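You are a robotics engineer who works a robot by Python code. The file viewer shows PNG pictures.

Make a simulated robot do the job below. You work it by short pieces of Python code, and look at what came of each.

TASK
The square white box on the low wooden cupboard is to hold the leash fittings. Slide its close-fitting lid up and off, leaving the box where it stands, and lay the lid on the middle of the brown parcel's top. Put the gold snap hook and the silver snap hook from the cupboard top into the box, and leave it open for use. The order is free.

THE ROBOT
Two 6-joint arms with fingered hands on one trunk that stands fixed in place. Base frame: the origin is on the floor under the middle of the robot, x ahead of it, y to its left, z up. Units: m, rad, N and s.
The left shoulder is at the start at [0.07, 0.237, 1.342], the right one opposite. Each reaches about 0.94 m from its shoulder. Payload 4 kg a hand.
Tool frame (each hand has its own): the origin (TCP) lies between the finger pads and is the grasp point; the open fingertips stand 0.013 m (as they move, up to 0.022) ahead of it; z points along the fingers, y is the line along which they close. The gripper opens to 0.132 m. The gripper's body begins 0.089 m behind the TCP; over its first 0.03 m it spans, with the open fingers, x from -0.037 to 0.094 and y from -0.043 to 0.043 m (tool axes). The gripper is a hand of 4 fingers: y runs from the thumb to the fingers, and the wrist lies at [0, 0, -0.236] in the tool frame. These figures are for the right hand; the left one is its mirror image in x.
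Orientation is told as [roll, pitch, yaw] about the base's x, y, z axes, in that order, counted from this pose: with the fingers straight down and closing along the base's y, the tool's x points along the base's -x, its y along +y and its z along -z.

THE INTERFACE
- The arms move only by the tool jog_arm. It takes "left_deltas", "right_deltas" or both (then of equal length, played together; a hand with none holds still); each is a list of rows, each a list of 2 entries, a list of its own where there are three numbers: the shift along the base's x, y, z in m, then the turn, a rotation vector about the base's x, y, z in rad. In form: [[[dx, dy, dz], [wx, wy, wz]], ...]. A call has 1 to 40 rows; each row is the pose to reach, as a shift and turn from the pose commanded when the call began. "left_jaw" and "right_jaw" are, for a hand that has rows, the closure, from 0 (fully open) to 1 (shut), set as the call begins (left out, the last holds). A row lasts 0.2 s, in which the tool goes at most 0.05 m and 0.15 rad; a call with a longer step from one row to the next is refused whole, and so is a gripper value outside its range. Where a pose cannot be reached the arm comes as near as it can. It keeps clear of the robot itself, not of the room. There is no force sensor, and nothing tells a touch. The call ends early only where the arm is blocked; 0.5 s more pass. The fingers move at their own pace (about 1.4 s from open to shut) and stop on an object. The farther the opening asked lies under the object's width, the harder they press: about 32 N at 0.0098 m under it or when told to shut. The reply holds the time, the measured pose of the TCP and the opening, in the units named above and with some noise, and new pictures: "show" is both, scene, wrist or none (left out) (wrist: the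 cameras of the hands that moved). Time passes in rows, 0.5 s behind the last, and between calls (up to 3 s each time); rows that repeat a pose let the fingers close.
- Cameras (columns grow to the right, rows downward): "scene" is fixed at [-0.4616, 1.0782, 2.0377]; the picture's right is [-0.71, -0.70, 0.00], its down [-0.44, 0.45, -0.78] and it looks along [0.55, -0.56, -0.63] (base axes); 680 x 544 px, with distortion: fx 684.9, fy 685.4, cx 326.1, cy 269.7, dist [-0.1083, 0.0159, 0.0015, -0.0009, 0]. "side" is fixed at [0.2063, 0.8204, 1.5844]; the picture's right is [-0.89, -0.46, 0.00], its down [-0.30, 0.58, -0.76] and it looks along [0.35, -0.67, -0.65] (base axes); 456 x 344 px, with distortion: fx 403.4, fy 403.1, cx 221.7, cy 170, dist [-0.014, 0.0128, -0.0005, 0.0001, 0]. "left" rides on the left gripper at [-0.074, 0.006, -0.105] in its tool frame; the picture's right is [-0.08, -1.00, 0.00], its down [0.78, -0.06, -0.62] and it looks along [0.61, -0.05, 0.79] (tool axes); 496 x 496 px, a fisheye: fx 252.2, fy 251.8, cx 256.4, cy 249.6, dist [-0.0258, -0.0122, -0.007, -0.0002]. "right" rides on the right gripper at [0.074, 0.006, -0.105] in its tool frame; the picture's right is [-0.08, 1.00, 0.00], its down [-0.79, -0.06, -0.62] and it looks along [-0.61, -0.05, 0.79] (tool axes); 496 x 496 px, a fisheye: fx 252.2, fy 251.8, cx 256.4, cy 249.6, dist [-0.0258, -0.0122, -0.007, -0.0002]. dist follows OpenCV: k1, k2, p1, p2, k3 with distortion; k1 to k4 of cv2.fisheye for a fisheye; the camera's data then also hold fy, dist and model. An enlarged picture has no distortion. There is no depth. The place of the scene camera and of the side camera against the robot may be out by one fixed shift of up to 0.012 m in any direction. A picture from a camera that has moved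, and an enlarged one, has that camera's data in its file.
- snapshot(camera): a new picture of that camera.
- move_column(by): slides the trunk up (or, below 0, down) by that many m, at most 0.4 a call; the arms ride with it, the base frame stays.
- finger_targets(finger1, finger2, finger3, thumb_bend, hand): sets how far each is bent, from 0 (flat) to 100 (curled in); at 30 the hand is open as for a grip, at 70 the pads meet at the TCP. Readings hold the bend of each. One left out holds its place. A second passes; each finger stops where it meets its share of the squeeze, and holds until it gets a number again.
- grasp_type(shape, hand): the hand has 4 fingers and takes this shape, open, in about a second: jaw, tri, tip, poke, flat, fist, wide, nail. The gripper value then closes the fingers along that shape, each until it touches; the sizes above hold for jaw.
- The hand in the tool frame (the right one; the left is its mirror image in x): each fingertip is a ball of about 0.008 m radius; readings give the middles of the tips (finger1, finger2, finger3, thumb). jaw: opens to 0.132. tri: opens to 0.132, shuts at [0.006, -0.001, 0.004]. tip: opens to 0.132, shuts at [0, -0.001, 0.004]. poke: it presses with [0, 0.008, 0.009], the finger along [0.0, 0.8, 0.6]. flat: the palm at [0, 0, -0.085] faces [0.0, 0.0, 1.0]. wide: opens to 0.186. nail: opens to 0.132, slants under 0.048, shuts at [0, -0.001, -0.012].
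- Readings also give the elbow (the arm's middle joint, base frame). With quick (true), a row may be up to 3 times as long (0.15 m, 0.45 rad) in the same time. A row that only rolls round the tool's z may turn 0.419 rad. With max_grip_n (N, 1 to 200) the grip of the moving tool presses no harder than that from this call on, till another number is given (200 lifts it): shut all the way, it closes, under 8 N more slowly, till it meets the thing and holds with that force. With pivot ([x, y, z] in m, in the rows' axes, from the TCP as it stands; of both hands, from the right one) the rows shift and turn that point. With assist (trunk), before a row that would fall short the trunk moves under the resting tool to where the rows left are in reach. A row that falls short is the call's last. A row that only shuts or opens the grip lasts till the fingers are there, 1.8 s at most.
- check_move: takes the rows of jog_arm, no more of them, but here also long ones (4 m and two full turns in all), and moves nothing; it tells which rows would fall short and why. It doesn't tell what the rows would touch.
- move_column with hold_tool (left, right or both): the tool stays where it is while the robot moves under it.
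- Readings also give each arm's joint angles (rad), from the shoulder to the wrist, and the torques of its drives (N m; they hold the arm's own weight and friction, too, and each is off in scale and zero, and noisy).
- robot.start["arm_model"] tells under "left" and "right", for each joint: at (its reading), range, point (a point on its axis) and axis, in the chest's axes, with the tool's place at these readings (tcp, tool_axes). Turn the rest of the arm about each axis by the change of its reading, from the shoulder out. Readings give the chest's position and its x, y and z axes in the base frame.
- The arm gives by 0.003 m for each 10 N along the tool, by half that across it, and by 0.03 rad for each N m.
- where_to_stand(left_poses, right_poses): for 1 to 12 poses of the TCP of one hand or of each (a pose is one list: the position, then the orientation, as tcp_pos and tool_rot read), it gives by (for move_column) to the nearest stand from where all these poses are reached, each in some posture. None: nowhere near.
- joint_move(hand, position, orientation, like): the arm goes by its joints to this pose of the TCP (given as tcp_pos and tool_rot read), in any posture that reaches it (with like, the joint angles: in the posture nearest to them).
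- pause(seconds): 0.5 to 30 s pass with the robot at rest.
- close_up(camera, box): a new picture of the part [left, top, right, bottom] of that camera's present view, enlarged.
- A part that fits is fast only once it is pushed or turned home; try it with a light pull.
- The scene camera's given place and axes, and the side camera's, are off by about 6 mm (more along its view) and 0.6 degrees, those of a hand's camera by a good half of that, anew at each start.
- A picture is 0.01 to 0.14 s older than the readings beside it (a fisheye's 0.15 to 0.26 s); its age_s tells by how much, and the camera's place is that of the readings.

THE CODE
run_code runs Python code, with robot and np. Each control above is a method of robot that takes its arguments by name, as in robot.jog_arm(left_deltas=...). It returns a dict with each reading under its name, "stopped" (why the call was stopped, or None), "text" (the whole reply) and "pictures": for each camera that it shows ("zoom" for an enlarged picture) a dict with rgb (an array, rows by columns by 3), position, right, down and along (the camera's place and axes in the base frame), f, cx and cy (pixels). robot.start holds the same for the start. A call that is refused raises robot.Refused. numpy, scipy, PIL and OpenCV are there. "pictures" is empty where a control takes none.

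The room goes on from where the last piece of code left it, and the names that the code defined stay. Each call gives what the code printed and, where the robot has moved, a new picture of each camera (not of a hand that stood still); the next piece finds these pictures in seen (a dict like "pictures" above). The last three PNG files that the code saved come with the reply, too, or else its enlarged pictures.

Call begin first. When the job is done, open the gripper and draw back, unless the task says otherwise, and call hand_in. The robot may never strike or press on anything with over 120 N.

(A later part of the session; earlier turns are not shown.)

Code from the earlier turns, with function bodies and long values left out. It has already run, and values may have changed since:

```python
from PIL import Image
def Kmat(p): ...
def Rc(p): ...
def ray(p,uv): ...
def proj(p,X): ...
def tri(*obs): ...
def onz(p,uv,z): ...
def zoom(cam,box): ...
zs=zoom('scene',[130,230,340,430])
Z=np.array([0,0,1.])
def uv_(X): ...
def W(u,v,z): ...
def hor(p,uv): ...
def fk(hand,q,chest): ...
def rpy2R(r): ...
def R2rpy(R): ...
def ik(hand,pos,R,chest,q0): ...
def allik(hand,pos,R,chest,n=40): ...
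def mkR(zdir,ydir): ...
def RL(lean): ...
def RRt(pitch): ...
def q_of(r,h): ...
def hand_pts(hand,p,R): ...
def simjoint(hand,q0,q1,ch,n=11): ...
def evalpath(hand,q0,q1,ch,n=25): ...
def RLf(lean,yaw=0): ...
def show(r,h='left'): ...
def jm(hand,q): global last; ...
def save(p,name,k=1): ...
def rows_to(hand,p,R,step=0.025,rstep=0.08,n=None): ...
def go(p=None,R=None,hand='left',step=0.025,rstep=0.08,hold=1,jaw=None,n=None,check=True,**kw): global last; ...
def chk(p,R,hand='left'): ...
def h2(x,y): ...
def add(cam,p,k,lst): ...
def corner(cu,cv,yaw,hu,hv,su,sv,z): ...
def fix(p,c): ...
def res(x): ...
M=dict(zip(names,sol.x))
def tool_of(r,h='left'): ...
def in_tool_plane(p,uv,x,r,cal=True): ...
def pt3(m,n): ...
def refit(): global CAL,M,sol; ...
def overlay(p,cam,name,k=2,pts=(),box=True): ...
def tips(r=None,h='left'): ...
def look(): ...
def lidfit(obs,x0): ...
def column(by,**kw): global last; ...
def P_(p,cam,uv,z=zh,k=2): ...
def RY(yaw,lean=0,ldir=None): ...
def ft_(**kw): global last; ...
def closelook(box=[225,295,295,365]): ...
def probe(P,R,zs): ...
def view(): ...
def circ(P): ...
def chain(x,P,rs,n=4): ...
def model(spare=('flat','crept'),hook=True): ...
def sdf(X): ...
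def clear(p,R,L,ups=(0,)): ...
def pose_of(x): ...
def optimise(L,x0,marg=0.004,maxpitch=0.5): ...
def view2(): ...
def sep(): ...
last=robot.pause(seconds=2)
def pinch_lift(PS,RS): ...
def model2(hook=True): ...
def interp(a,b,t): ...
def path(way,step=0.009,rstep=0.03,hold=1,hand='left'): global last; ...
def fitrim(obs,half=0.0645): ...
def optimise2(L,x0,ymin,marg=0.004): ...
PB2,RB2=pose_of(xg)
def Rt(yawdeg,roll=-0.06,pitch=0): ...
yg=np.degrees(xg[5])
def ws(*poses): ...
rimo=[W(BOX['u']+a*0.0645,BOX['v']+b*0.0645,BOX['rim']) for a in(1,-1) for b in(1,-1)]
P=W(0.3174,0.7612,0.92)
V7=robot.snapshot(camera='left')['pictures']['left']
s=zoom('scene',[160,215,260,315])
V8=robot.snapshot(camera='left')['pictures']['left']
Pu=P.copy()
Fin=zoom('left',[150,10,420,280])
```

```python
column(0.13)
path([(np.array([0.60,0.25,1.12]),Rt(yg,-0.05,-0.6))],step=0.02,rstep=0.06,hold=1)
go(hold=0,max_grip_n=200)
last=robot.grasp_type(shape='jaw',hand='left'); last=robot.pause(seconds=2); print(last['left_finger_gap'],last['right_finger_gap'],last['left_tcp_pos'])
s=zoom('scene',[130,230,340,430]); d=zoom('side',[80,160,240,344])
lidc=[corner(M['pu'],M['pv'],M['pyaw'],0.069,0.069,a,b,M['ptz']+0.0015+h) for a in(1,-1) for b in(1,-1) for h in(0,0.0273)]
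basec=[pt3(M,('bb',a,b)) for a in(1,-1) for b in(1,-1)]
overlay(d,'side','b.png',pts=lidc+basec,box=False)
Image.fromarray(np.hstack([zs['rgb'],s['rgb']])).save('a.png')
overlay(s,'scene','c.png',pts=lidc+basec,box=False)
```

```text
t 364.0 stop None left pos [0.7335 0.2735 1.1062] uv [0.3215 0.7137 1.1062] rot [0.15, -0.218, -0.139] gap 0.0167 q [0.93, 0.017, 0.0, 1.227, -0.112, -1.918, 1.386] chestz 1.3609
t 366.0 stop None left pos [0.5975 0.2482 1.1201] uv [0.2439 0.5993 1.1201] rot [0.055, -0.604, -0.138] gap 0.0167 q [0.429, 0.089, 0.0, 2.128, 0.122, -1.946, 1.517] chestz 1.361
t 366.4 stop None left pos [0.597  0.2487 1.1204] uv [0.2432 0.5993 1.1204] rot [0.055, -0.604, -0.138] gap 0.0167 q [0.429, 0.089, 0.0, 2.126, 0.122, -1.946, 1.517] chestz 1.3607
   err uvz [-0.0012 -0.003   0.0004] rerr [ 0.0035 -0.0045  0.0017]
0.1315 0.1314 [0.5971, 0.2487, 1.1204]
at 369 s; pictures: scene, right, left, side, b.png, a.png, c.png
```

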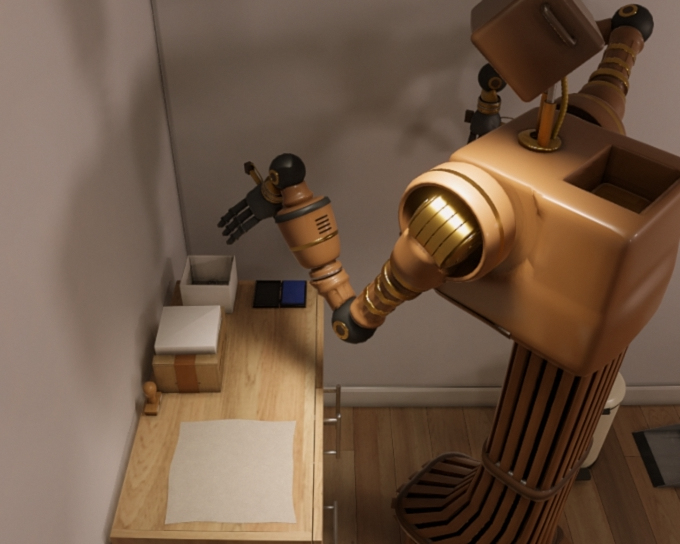

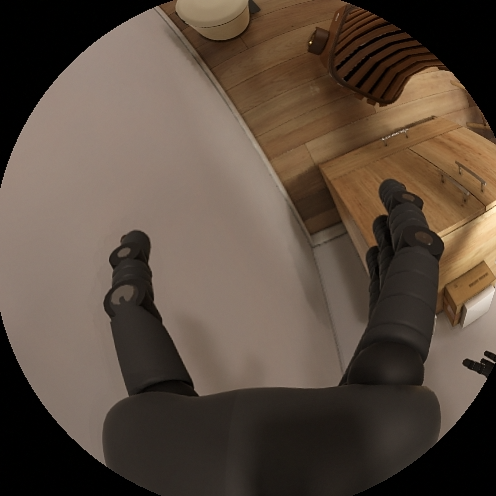

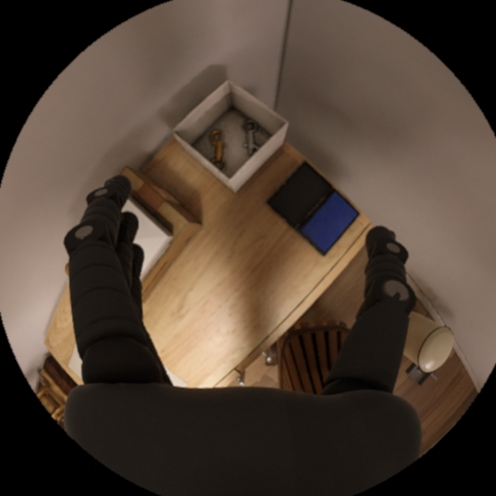

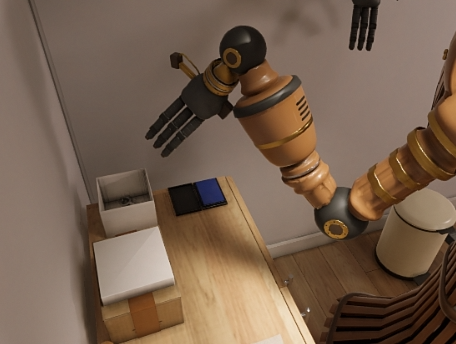

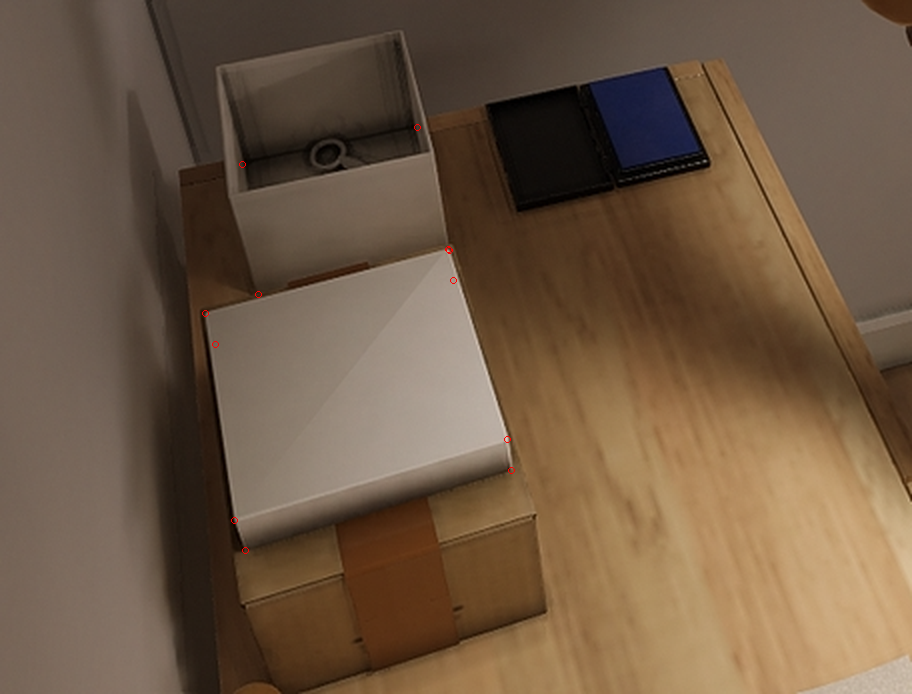

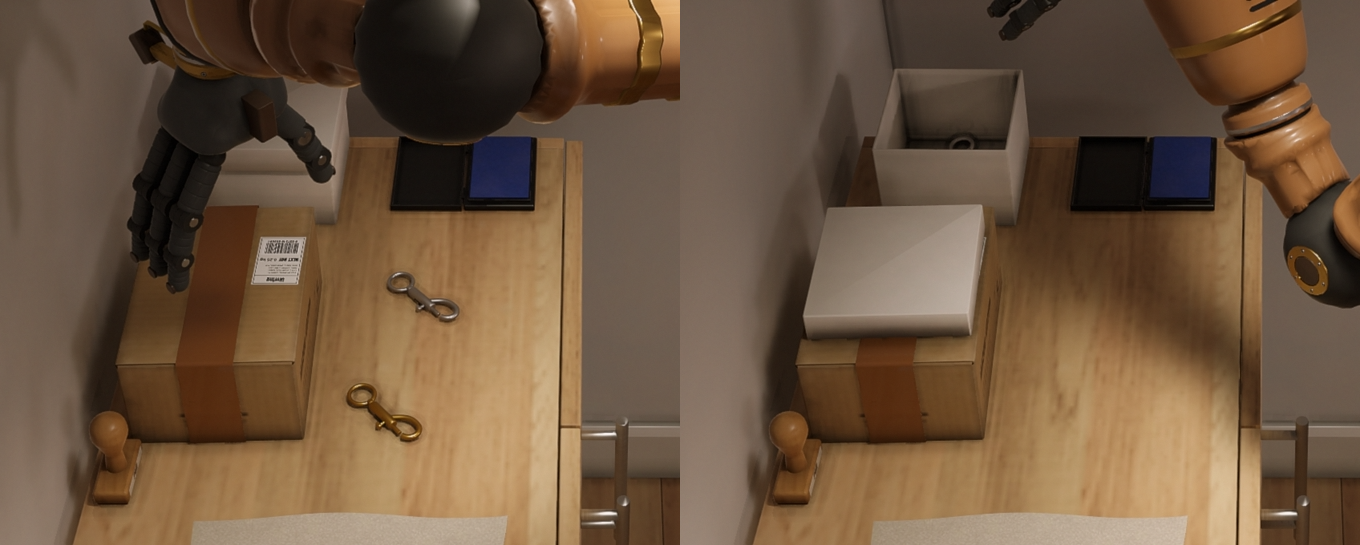

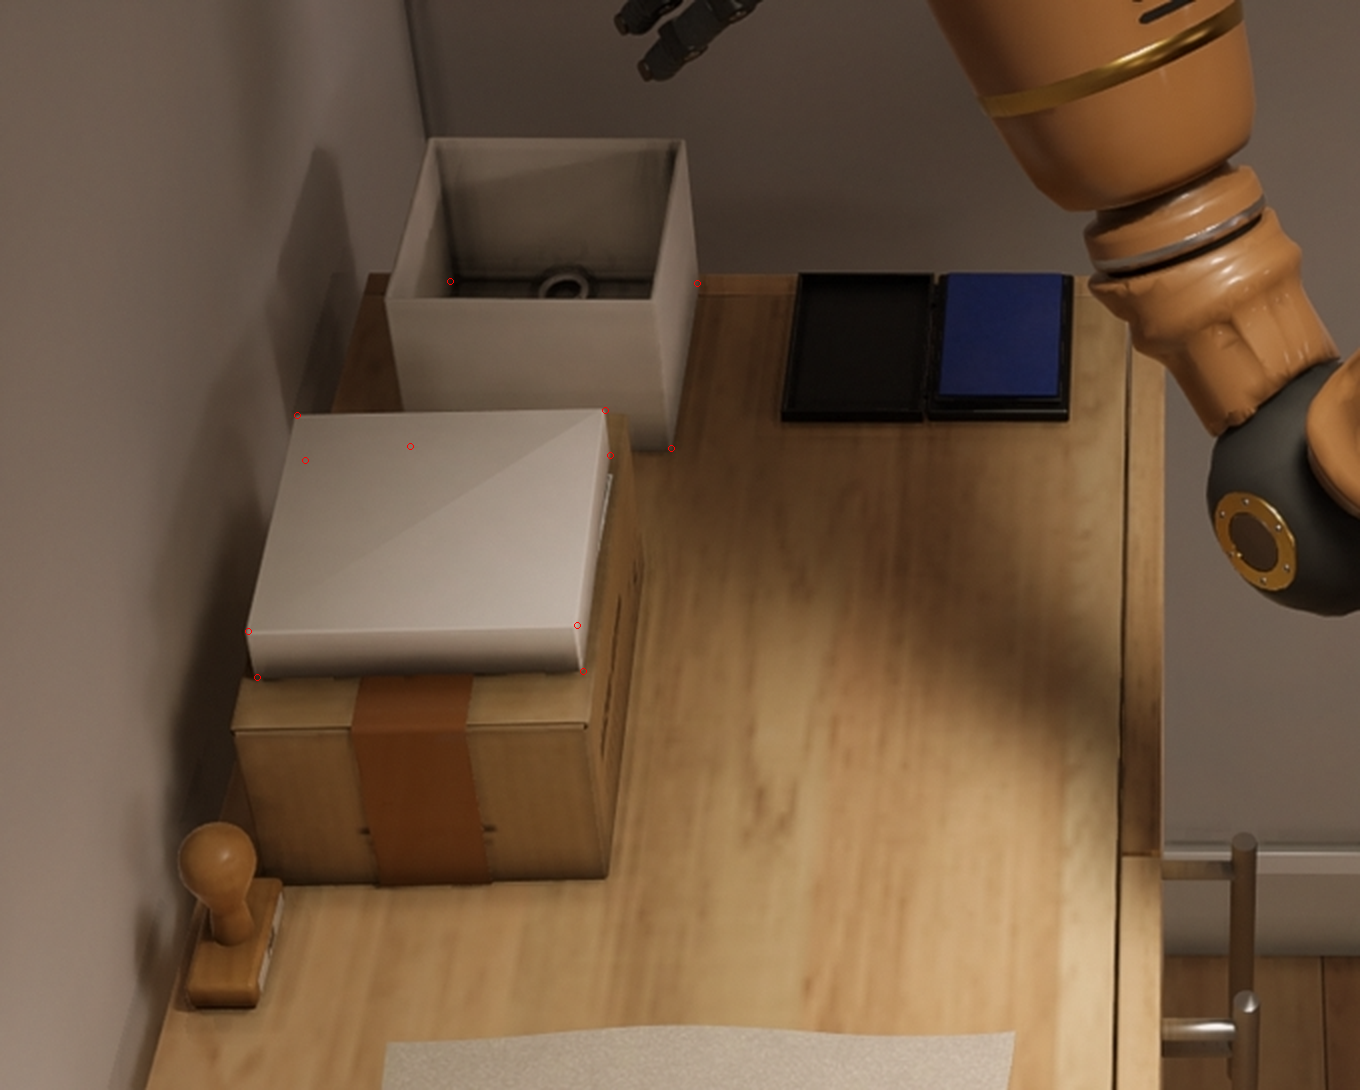

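Request:
hand_in()

```text
Handed in.
```

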